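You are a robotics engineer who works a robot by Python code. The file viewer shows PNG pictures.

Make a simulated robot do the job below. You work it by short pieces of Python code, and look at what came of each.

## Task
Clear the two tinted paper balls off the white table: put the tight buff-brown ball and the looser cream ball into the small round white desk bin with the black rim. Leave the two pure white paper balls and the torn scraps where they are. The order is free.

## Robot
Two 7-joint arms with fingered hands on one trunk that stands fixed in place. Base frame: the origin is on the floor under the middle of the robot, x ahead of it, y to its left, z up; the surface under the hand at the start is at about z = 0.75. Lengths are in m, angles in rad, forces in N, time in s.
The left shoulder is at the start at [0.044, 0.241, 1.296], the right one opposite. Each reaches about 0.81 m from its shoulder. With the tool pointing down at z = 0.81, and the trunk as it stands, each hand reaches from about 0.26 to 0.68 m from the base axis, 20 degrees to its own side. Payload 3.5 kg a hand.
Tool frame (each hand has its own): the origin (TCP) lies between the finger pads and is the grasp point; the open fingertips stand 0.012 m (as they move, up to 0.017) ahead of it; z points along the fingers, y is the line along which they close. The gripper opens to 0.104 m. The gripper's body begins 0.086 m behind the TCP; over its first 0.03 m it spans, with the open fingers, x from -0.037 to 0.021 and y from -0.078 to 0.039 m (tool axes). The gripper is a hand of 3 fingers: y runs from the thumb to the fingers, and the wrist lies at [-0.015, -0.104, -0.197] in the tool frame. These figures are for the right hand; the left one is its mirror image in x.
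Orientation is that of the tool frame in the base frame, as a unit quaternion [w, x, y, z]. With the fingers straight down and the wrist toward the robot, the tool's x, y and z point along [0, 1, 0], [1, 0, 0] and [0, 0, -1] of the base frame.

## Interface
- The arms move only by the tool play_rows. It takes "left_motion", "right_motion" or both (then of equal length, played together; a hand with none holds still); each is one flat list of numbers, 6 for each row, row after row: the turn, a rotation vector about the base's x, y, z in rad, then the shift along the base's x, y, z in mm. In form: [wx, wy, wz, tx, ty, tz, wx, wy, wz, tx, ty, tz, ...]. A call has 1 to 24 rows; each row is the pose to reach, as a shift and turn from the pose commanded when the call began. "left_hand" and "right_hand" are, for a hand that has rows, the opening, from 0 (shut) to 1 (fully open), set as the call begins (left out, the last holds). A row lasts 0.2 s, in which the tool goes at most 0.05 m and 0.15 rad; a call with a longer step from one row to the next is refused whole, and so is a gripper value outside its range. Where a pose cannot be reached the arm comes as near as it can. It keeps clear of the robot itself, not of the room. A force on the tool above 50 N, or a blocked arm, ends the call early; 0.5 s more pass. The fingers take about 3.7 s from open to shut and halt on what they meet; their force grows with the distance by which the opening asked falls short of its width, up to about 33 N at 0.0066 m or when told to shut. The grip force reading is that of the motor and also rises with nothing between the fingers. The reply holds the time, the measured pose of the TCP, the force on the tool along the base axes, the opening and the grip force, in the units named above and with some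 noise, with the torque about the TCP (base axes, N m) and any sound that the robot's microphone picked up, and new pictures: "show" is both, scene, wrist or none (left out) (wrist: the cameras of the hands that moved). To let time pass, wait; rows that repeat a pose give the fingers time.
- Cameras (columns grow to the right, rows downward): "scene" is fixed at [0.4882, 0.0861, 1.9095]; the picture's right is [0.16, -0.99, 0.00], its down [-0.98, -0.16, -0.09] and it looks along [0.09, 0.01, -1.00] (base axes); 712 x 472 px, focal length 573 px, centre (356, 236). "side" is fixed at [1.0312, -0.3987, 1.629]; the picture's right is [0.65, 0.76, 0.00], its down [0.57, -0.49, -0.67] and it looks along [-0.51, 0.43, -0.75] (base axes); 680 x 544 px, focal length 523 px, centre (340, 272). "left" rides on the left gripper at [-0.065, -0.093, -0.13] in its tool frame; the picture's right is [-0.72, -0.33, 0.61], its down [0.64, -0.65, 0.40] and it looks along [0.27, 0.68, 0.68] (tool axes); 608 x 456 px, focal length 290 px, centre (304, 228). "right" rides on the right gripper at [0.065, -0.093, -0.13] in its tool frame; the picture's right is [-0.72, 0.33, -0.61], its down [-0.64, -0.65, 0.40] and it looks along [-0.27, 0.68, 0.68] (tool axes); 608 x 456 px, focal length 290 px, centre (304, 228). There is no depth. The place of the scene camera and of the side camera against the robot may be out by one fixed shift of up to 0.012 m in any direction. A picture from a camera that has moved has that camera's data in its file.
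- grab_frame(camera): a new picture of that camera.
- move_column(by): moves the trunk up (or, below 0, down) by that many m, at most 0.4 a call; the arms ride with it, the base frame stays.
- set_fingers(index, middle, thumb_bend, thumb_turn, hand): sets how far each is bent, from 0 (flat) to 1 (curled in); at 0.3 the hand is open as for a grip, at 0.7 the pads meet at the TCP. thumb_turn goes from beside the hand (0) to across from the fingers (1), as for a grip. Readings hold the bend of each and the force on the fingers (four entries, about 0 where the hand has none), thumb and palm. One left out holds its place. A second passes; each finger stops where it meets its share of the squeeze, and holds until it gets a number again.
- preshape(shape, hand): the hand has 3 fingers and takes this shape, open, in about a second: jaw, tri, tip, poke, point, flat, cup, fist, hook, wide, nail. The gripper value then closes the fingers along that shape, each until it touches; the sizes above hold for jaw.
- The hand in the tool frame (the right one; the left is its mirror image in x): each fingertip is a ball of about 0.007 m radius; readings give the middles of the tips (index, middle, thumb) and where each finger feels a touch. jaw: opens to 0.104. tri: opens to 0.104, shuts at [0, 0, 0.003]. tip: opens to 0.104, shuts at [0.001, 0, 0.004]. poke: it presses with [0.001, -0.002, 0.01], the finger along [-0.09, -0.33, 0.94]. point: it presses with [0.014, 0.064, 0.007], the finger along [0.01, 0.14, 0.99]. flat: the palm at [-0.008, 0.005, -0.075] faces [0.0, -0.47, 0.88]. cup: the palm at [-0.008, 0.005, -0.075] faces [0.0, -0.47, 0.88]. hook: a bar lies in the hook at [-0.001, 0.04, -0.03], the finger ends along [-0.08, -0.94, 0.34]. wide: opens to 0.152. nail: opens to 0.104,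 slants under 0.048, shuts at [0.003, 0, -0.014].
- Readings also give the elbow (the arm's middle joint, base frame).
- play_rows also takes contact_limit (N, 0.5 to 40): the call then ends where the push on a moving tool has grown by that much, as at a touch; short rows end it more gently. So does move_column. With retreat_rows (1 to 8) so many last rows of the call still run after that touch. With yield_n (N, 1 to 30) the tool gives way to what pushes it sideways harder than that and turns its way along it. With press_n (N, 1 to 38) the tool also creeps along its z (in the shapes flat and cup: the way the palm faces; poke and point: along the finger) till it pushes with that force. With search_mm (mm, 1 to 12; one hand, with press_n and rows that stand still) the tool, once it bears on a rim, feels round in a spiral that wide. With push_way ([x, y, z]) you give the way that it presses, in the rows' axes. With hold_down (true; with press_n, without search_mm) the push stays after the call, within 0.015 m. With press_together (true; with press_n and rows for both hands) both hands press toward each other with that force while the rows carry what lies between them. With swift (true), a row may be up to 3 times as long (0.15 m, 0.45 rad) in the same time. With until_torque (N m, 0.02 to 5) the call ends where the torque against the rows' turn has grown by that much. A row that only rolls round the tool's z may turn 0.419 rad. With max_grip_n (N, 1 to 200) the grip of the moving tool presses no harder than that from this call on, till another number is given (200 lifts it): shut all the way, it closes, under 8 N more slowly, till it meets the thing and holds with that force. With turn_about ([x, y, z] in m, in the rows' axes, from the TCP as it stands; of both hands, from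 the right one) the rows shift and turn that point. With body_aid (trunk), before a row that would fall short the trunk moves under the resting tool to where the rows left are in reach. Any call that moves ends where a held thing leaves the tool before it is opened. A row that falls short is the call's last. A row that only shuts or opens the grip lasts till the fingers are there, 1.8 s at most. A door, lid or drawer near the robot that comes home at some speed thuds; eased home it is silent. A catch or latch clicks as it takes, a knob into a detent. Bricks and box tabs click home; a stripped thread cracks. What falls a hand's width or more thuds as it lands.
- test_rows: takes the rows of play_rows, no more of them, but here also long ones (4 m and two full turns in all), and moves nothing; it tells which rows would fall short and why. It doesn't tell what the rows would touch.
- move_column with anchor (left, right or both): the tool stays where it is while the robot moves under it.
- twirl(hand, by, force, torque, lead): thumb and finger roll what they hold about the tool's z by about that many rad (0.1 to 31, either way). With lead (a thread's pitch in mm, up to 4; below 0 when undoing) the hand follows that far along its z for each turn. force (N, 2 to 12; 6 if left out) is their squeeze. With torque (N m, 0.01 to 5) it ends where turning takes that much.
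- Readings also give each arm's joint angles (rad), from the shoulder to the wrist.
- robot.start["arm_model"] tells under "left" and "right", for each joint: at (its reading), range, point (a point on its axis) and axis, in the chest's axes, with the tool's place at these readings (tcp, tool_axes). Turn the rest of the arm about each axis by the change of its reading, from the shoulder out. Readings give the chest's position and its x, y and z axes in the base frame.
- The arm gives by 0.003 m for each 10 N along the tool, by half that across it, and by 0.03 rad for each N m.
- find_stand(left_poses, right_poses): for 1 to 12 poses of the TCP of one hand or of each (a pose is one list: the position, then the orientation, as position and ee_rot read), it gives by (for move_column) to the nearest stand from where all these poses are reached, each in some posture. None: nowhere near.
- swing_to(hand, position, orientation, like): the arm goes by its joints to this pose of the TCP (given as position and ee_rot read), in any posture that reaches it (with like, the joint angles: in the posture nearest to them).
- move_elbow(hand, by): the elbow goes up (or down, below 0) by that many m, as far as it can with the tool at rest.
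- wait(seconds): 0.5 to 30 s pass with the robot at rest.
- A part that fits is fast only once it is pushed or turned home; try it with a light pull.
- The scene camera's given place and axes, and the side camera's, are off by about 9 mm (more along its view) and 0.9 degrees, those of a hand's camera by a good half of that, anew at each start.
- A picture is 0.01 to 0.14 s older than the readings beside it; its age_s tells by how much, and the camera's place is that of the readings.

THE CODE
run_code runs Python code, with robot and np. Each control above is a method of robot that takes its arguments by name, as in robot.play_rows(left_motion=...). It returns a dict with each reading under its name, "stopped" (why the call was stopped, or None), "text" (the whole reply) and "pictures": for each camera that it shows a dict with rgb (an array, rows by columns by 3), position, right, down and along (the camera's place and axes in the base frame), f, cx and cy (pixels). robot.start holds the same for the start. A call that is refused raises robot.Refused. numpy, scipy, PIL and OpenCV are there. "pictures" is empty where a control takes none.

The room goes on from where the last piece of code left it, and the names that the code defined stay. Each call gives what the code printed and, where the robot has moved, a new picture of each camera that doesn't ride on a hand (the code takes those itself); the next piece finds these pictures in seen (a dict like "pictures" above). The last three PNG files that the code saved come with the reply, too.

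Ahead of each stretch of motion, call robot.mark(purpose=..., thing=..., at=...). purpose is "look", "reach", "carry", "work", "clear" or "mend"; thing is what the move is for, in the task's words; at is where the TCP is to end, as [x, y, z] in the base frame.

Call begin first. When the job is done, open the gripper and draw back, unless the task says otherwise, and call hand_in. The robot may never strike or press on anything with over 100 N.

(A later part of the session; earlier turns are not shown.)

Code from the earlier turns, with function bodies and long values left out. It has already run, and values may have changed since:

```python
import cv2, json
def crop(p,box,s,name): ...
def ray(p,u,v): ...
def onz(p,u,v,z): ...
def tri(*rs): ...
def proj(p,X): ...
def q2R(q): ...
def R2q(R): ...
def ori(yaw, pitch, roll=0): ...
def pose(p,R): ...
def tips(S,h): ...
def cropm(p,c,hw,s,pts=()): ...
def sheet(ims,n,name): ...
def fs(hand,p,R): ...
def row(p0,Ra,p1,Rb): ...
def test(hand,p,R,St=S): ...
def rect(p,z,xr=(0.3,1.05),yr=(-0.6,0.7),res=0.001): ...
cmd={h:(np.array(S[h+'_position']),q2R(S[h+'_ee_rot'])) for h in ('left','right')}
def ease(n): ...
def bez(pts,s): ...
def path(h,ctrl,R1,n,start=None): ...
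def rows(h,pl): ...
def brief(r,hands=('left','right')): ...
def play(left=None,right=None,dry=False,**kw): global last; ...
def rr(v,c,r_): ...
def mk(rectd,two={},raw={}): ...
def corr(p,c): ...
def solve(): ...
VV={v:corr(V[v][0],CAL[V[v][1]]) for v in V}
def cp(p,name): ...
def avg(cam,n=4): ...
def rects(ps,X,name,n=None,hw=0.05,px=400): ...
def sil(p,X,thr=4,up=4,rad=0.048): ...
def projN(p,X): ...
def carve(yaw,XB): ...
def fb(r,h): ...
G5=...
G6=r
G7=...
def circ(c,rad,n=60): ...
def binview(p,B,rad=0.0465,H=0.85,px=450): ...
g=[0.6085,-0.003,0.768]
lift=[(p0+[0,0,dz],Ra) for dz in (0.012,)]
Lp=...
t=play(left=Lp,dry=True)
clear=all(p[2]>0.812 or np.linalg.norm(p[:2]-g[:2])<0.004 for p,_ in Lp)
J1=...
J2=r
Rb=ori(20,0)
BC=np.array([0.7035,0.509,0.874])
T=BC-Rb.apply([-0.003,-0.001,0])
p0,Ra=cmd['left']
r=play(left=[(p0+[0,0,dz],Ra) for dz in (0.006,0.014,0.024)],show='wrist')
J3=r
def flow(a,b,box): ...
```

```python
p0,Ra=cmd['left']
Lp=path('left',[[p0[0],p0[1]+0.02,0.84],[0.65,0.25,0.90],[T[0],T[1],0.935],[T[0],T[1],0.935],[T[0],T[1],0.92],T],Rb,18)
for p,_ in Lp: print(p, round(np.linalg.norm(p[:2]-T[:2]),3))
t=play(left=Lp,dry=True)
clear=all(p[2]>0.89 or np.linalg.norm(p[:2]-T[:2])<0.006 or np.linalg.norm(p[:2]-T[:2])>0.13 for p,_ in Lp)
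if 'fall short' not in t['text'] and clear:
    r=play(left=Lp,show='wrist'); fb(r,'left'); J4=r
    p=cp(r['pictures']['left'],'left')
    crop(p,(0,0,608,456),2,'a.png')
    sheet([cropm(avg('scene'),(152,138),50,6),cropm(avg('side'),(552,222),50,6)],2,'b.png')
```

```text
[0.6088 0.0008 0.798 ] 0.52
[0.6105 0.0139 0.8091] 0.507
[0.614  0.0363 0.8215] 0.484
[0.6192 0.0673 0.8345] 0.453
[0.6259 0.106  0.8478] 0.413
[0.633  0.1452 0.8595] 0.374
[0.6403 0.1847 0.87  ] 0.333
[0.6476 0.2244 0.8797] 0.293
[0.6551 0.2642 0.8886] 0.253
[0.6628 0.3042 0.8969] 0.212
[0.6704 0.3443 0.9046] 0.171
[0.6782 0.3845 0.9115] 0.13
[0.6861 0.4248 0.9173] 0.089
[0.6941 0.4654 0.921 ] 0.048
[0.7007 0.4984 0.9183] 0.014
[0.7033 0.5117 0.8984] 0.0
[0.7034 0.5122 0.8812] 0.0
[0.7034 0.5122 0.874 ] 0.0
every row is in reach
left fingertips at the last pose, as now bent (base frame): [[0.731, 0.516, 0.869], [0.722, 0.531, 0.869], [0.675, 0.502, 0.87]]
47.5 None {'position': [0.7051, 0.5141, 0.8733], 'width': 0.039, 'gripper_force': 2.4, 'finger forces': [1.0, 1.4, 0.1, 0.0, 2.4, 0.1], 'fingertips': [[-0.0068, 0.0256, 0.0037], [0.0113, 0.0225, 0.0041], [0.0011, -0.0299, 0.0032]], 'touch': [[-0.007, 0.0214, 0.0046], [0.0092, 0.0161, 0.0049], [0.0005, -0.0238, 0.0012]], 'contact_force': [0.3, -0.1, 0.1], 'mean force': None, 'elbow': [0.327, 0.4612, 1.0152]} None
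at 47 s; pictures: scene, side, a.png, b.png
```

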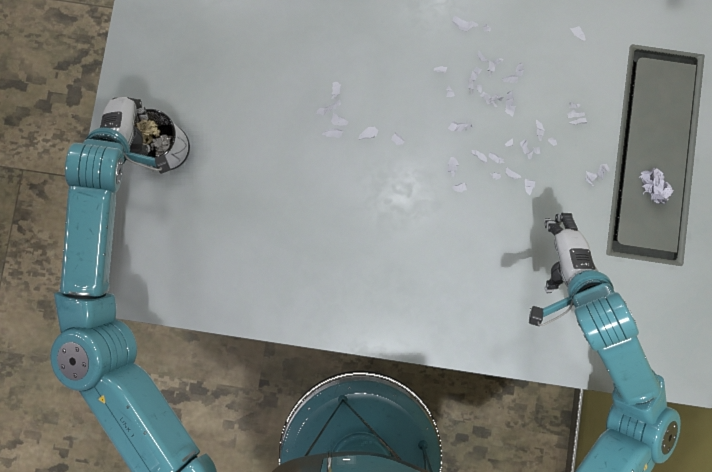

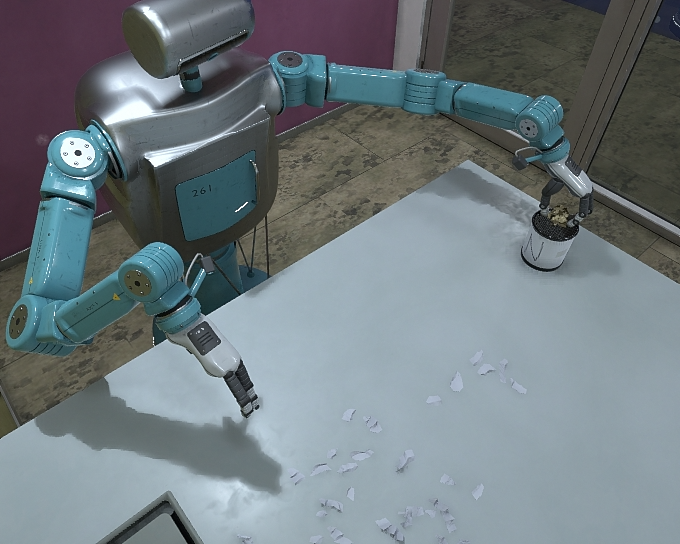

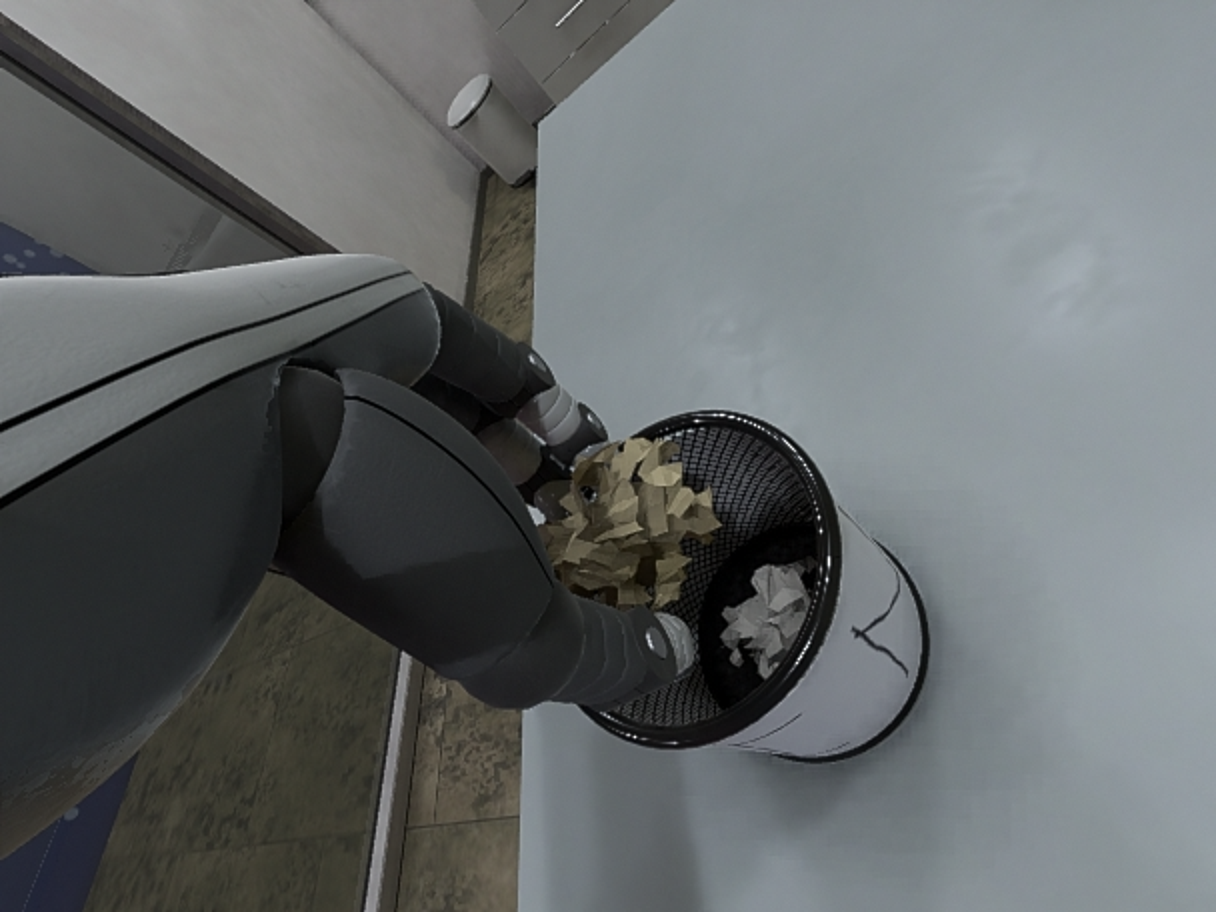

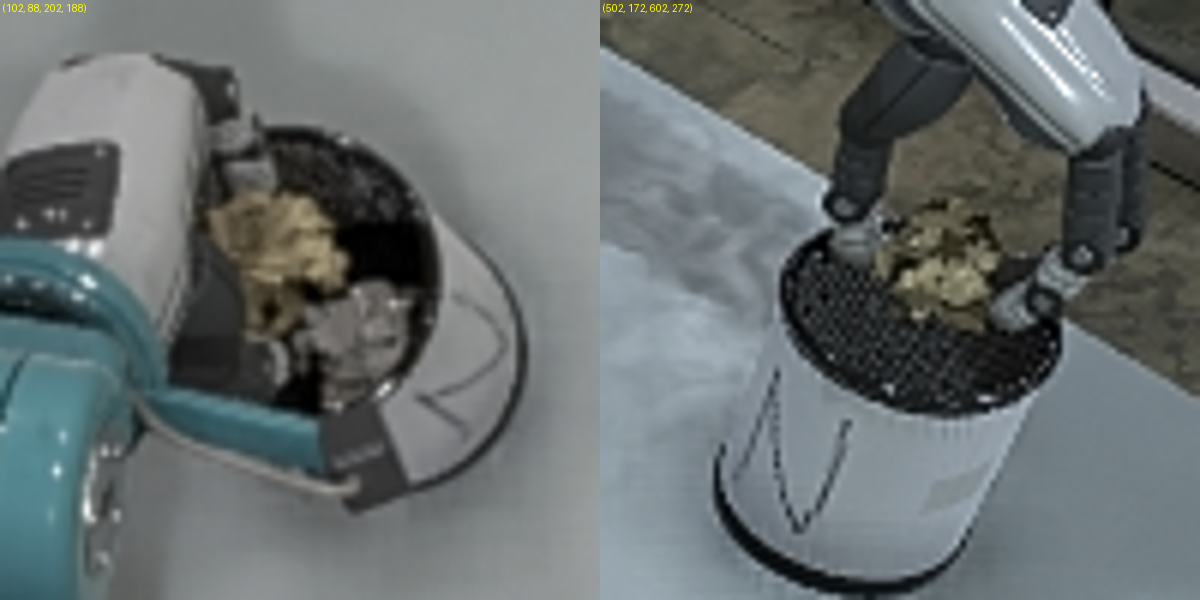

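```python
park=[0.59,0.33,0.95]
robot.mark(purpose='clear',thing='the tight buff-brown ball',at=park)
r=play(left=[cmd['left']],left_hand=0.62,show='wrist'); fb(r,'left'); J5=r
crop(r['pictures']['left'],(200,150,500,420),3,'a.png')
p0,Ra=cmd['left']
Lp=path('left',[[p0[0],p0[1],0.94],[0.68,0.47,0.95],park],ori(5,0),9)
t=play(left=Lp,dry=True)
if 'fall short' not in t['text'] and max(r['left_finger forces'])<0.4:
    r=play(left=Lp,left_hand=1); fb(r,'left')
s9,d9=avg('scene'),avg('side')
sheet([cropm(s9,(152,138),50,6),cropm(d9,(552,232),50,6),cropm(VV['sc'],(152,138),50,6),cropm(VV['sd'],(552,232),50,6)],2,'b.png')
crop(avg('right',1),(0,0,608,456),2,'c.png')
```

```text
48.8 None {'position': [0.7051, 0.514, 0.8734], 'width': 0.0632, 'gripper_force': 0.0, 'finger forces': [0.0, 0.0, 0.1, 0.0, 0.0, 0.0], 'fingertips': [[-0.0061, 0.0405, 0.0049], [0.011, 0.0386, 0.0041], [-0.0003, -0.0409, 0.0042]], 'touch': None, 'contact_force': [0.9, 0.5, -0.9], 'mean force': [-0.03, 0.12, 0.02], 'elbow': [0.327, 0.4612, 1.0152]} None
every row is in reach
left fingertips at the last pose, as now bent (base frame): [[0.63, 0.328, 0.945], [0.629, 0.345, 0.945], [0.55, 0.327, 0.946]]
51.1 None {'position': [0.5891, 0.3294, 0.9502], 'width': 0.0955, 'gripper_force': 0.1, 'finger forces': [0.0, 0.1, 0.0, 0.0, 0.0, 0.1], 'fingertips': [[-0.0063, 0.0578, 0.0029], [0.0103, 0.0589, 0.0039], [0.0004, -0.0595, 0.0006]], 'touch': None, 'contact_force': [0.1, 0.3, 0.4], 'mean force': None, 'elbow': [0.2802, 0.4964, 1.0325]} None
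at 54 s; pictures: scene, side, a.png, b.png, c.png
```

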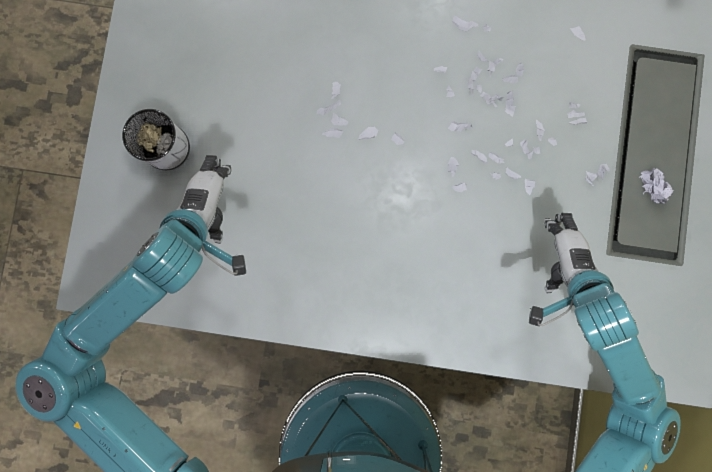

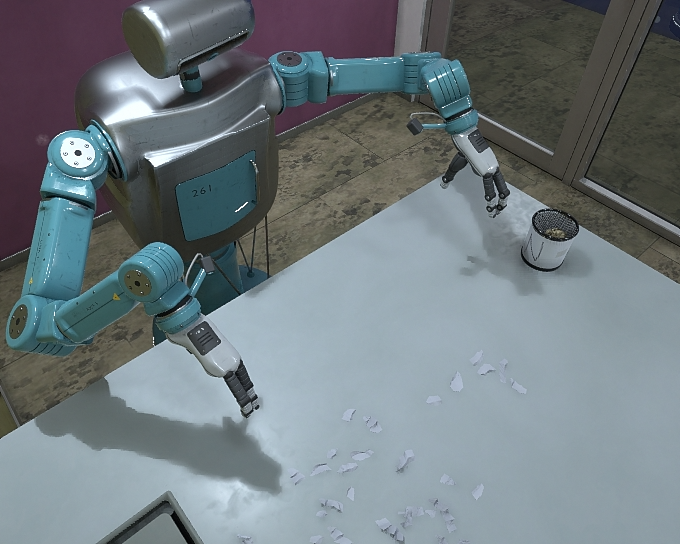

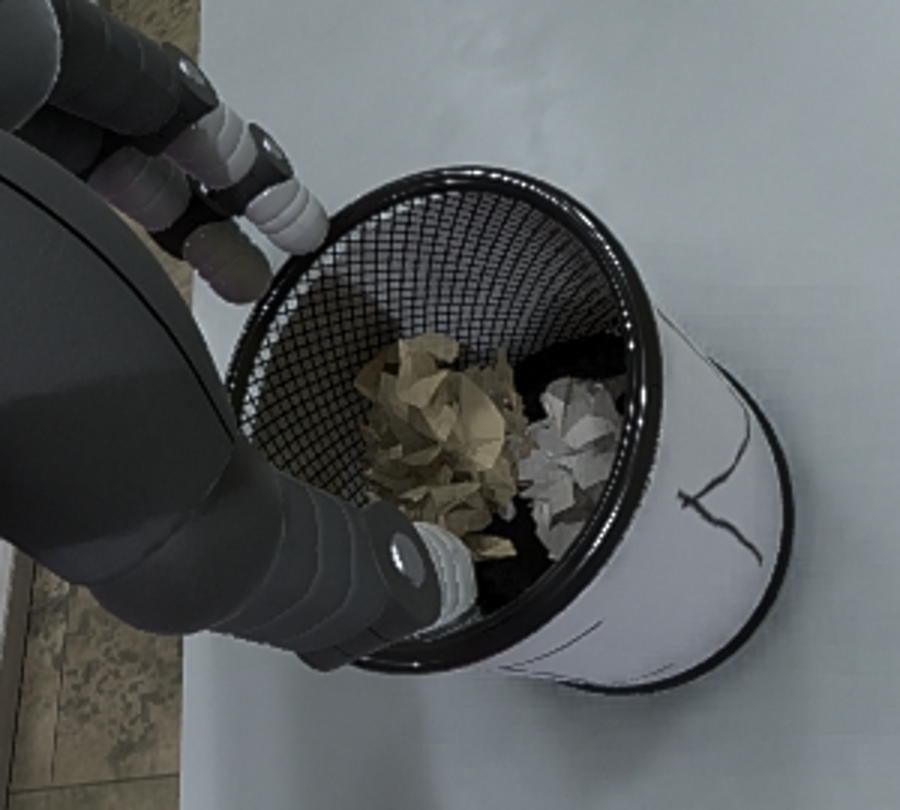

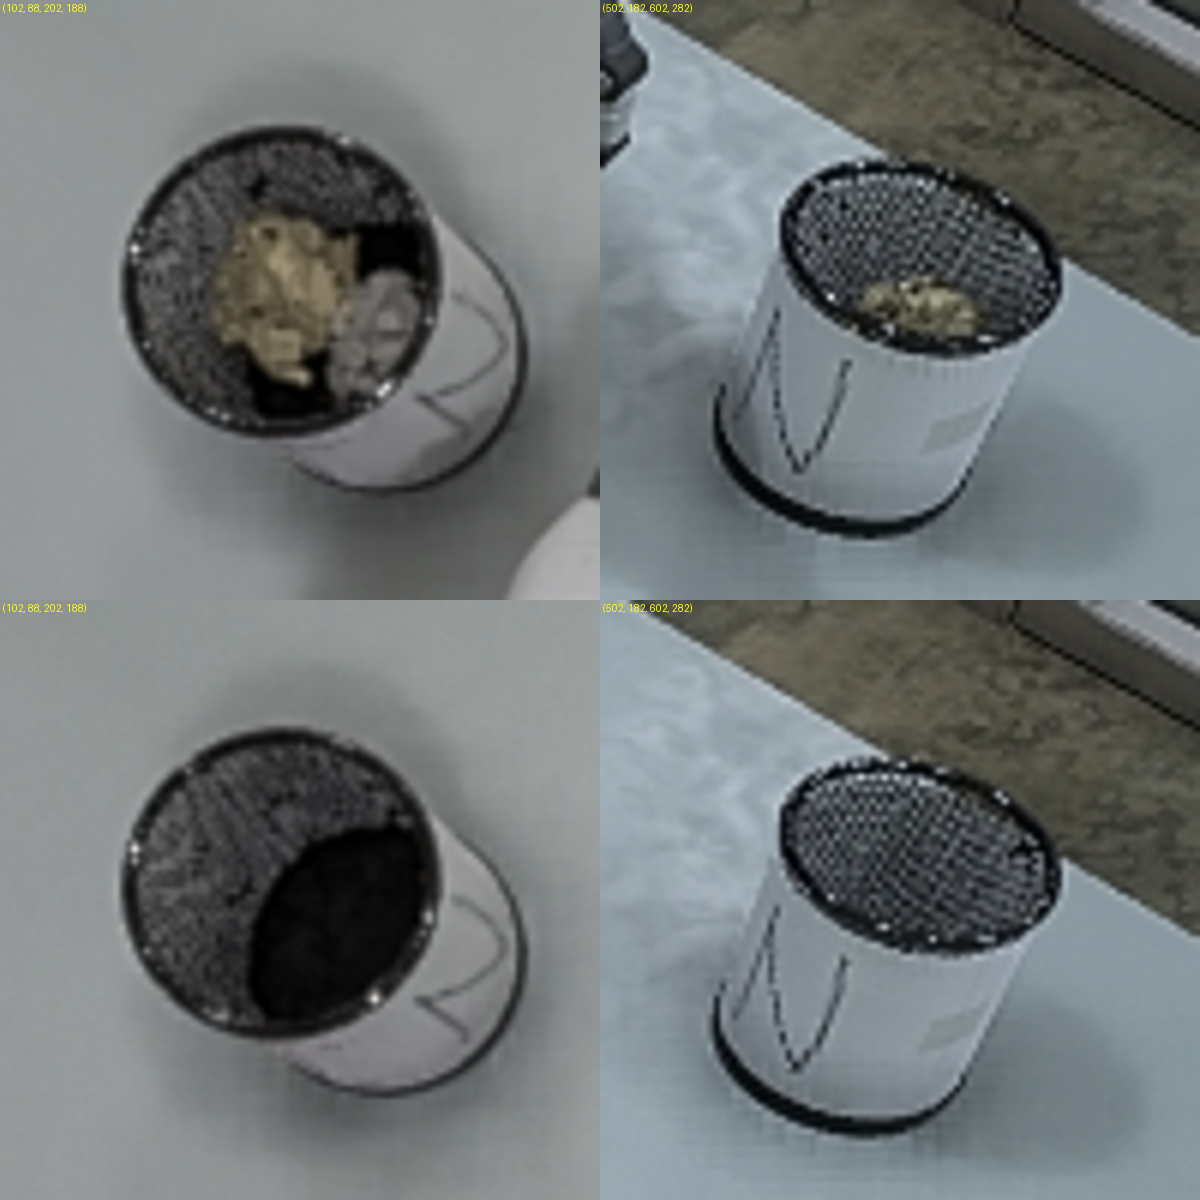

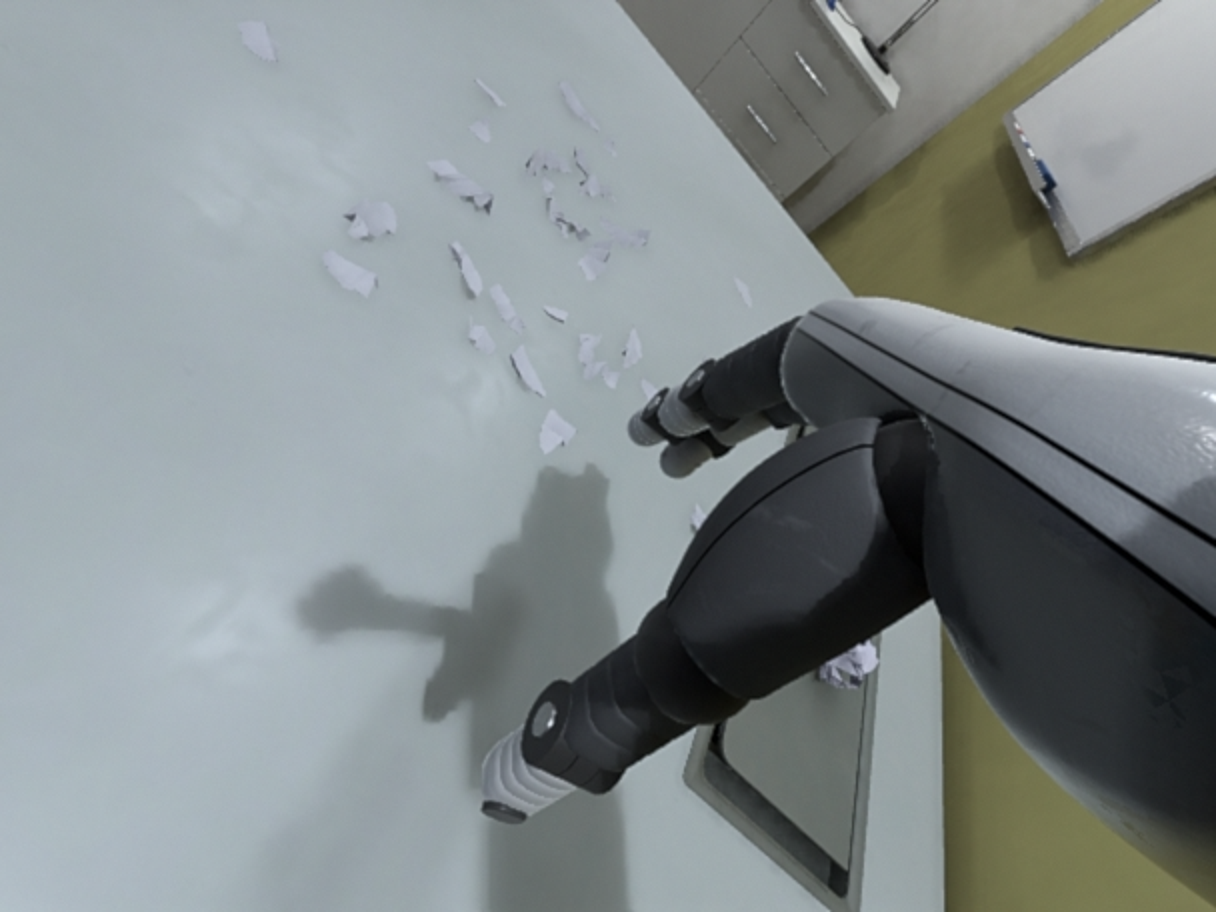

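Request:
hand_in()

```text
Handed in.
```

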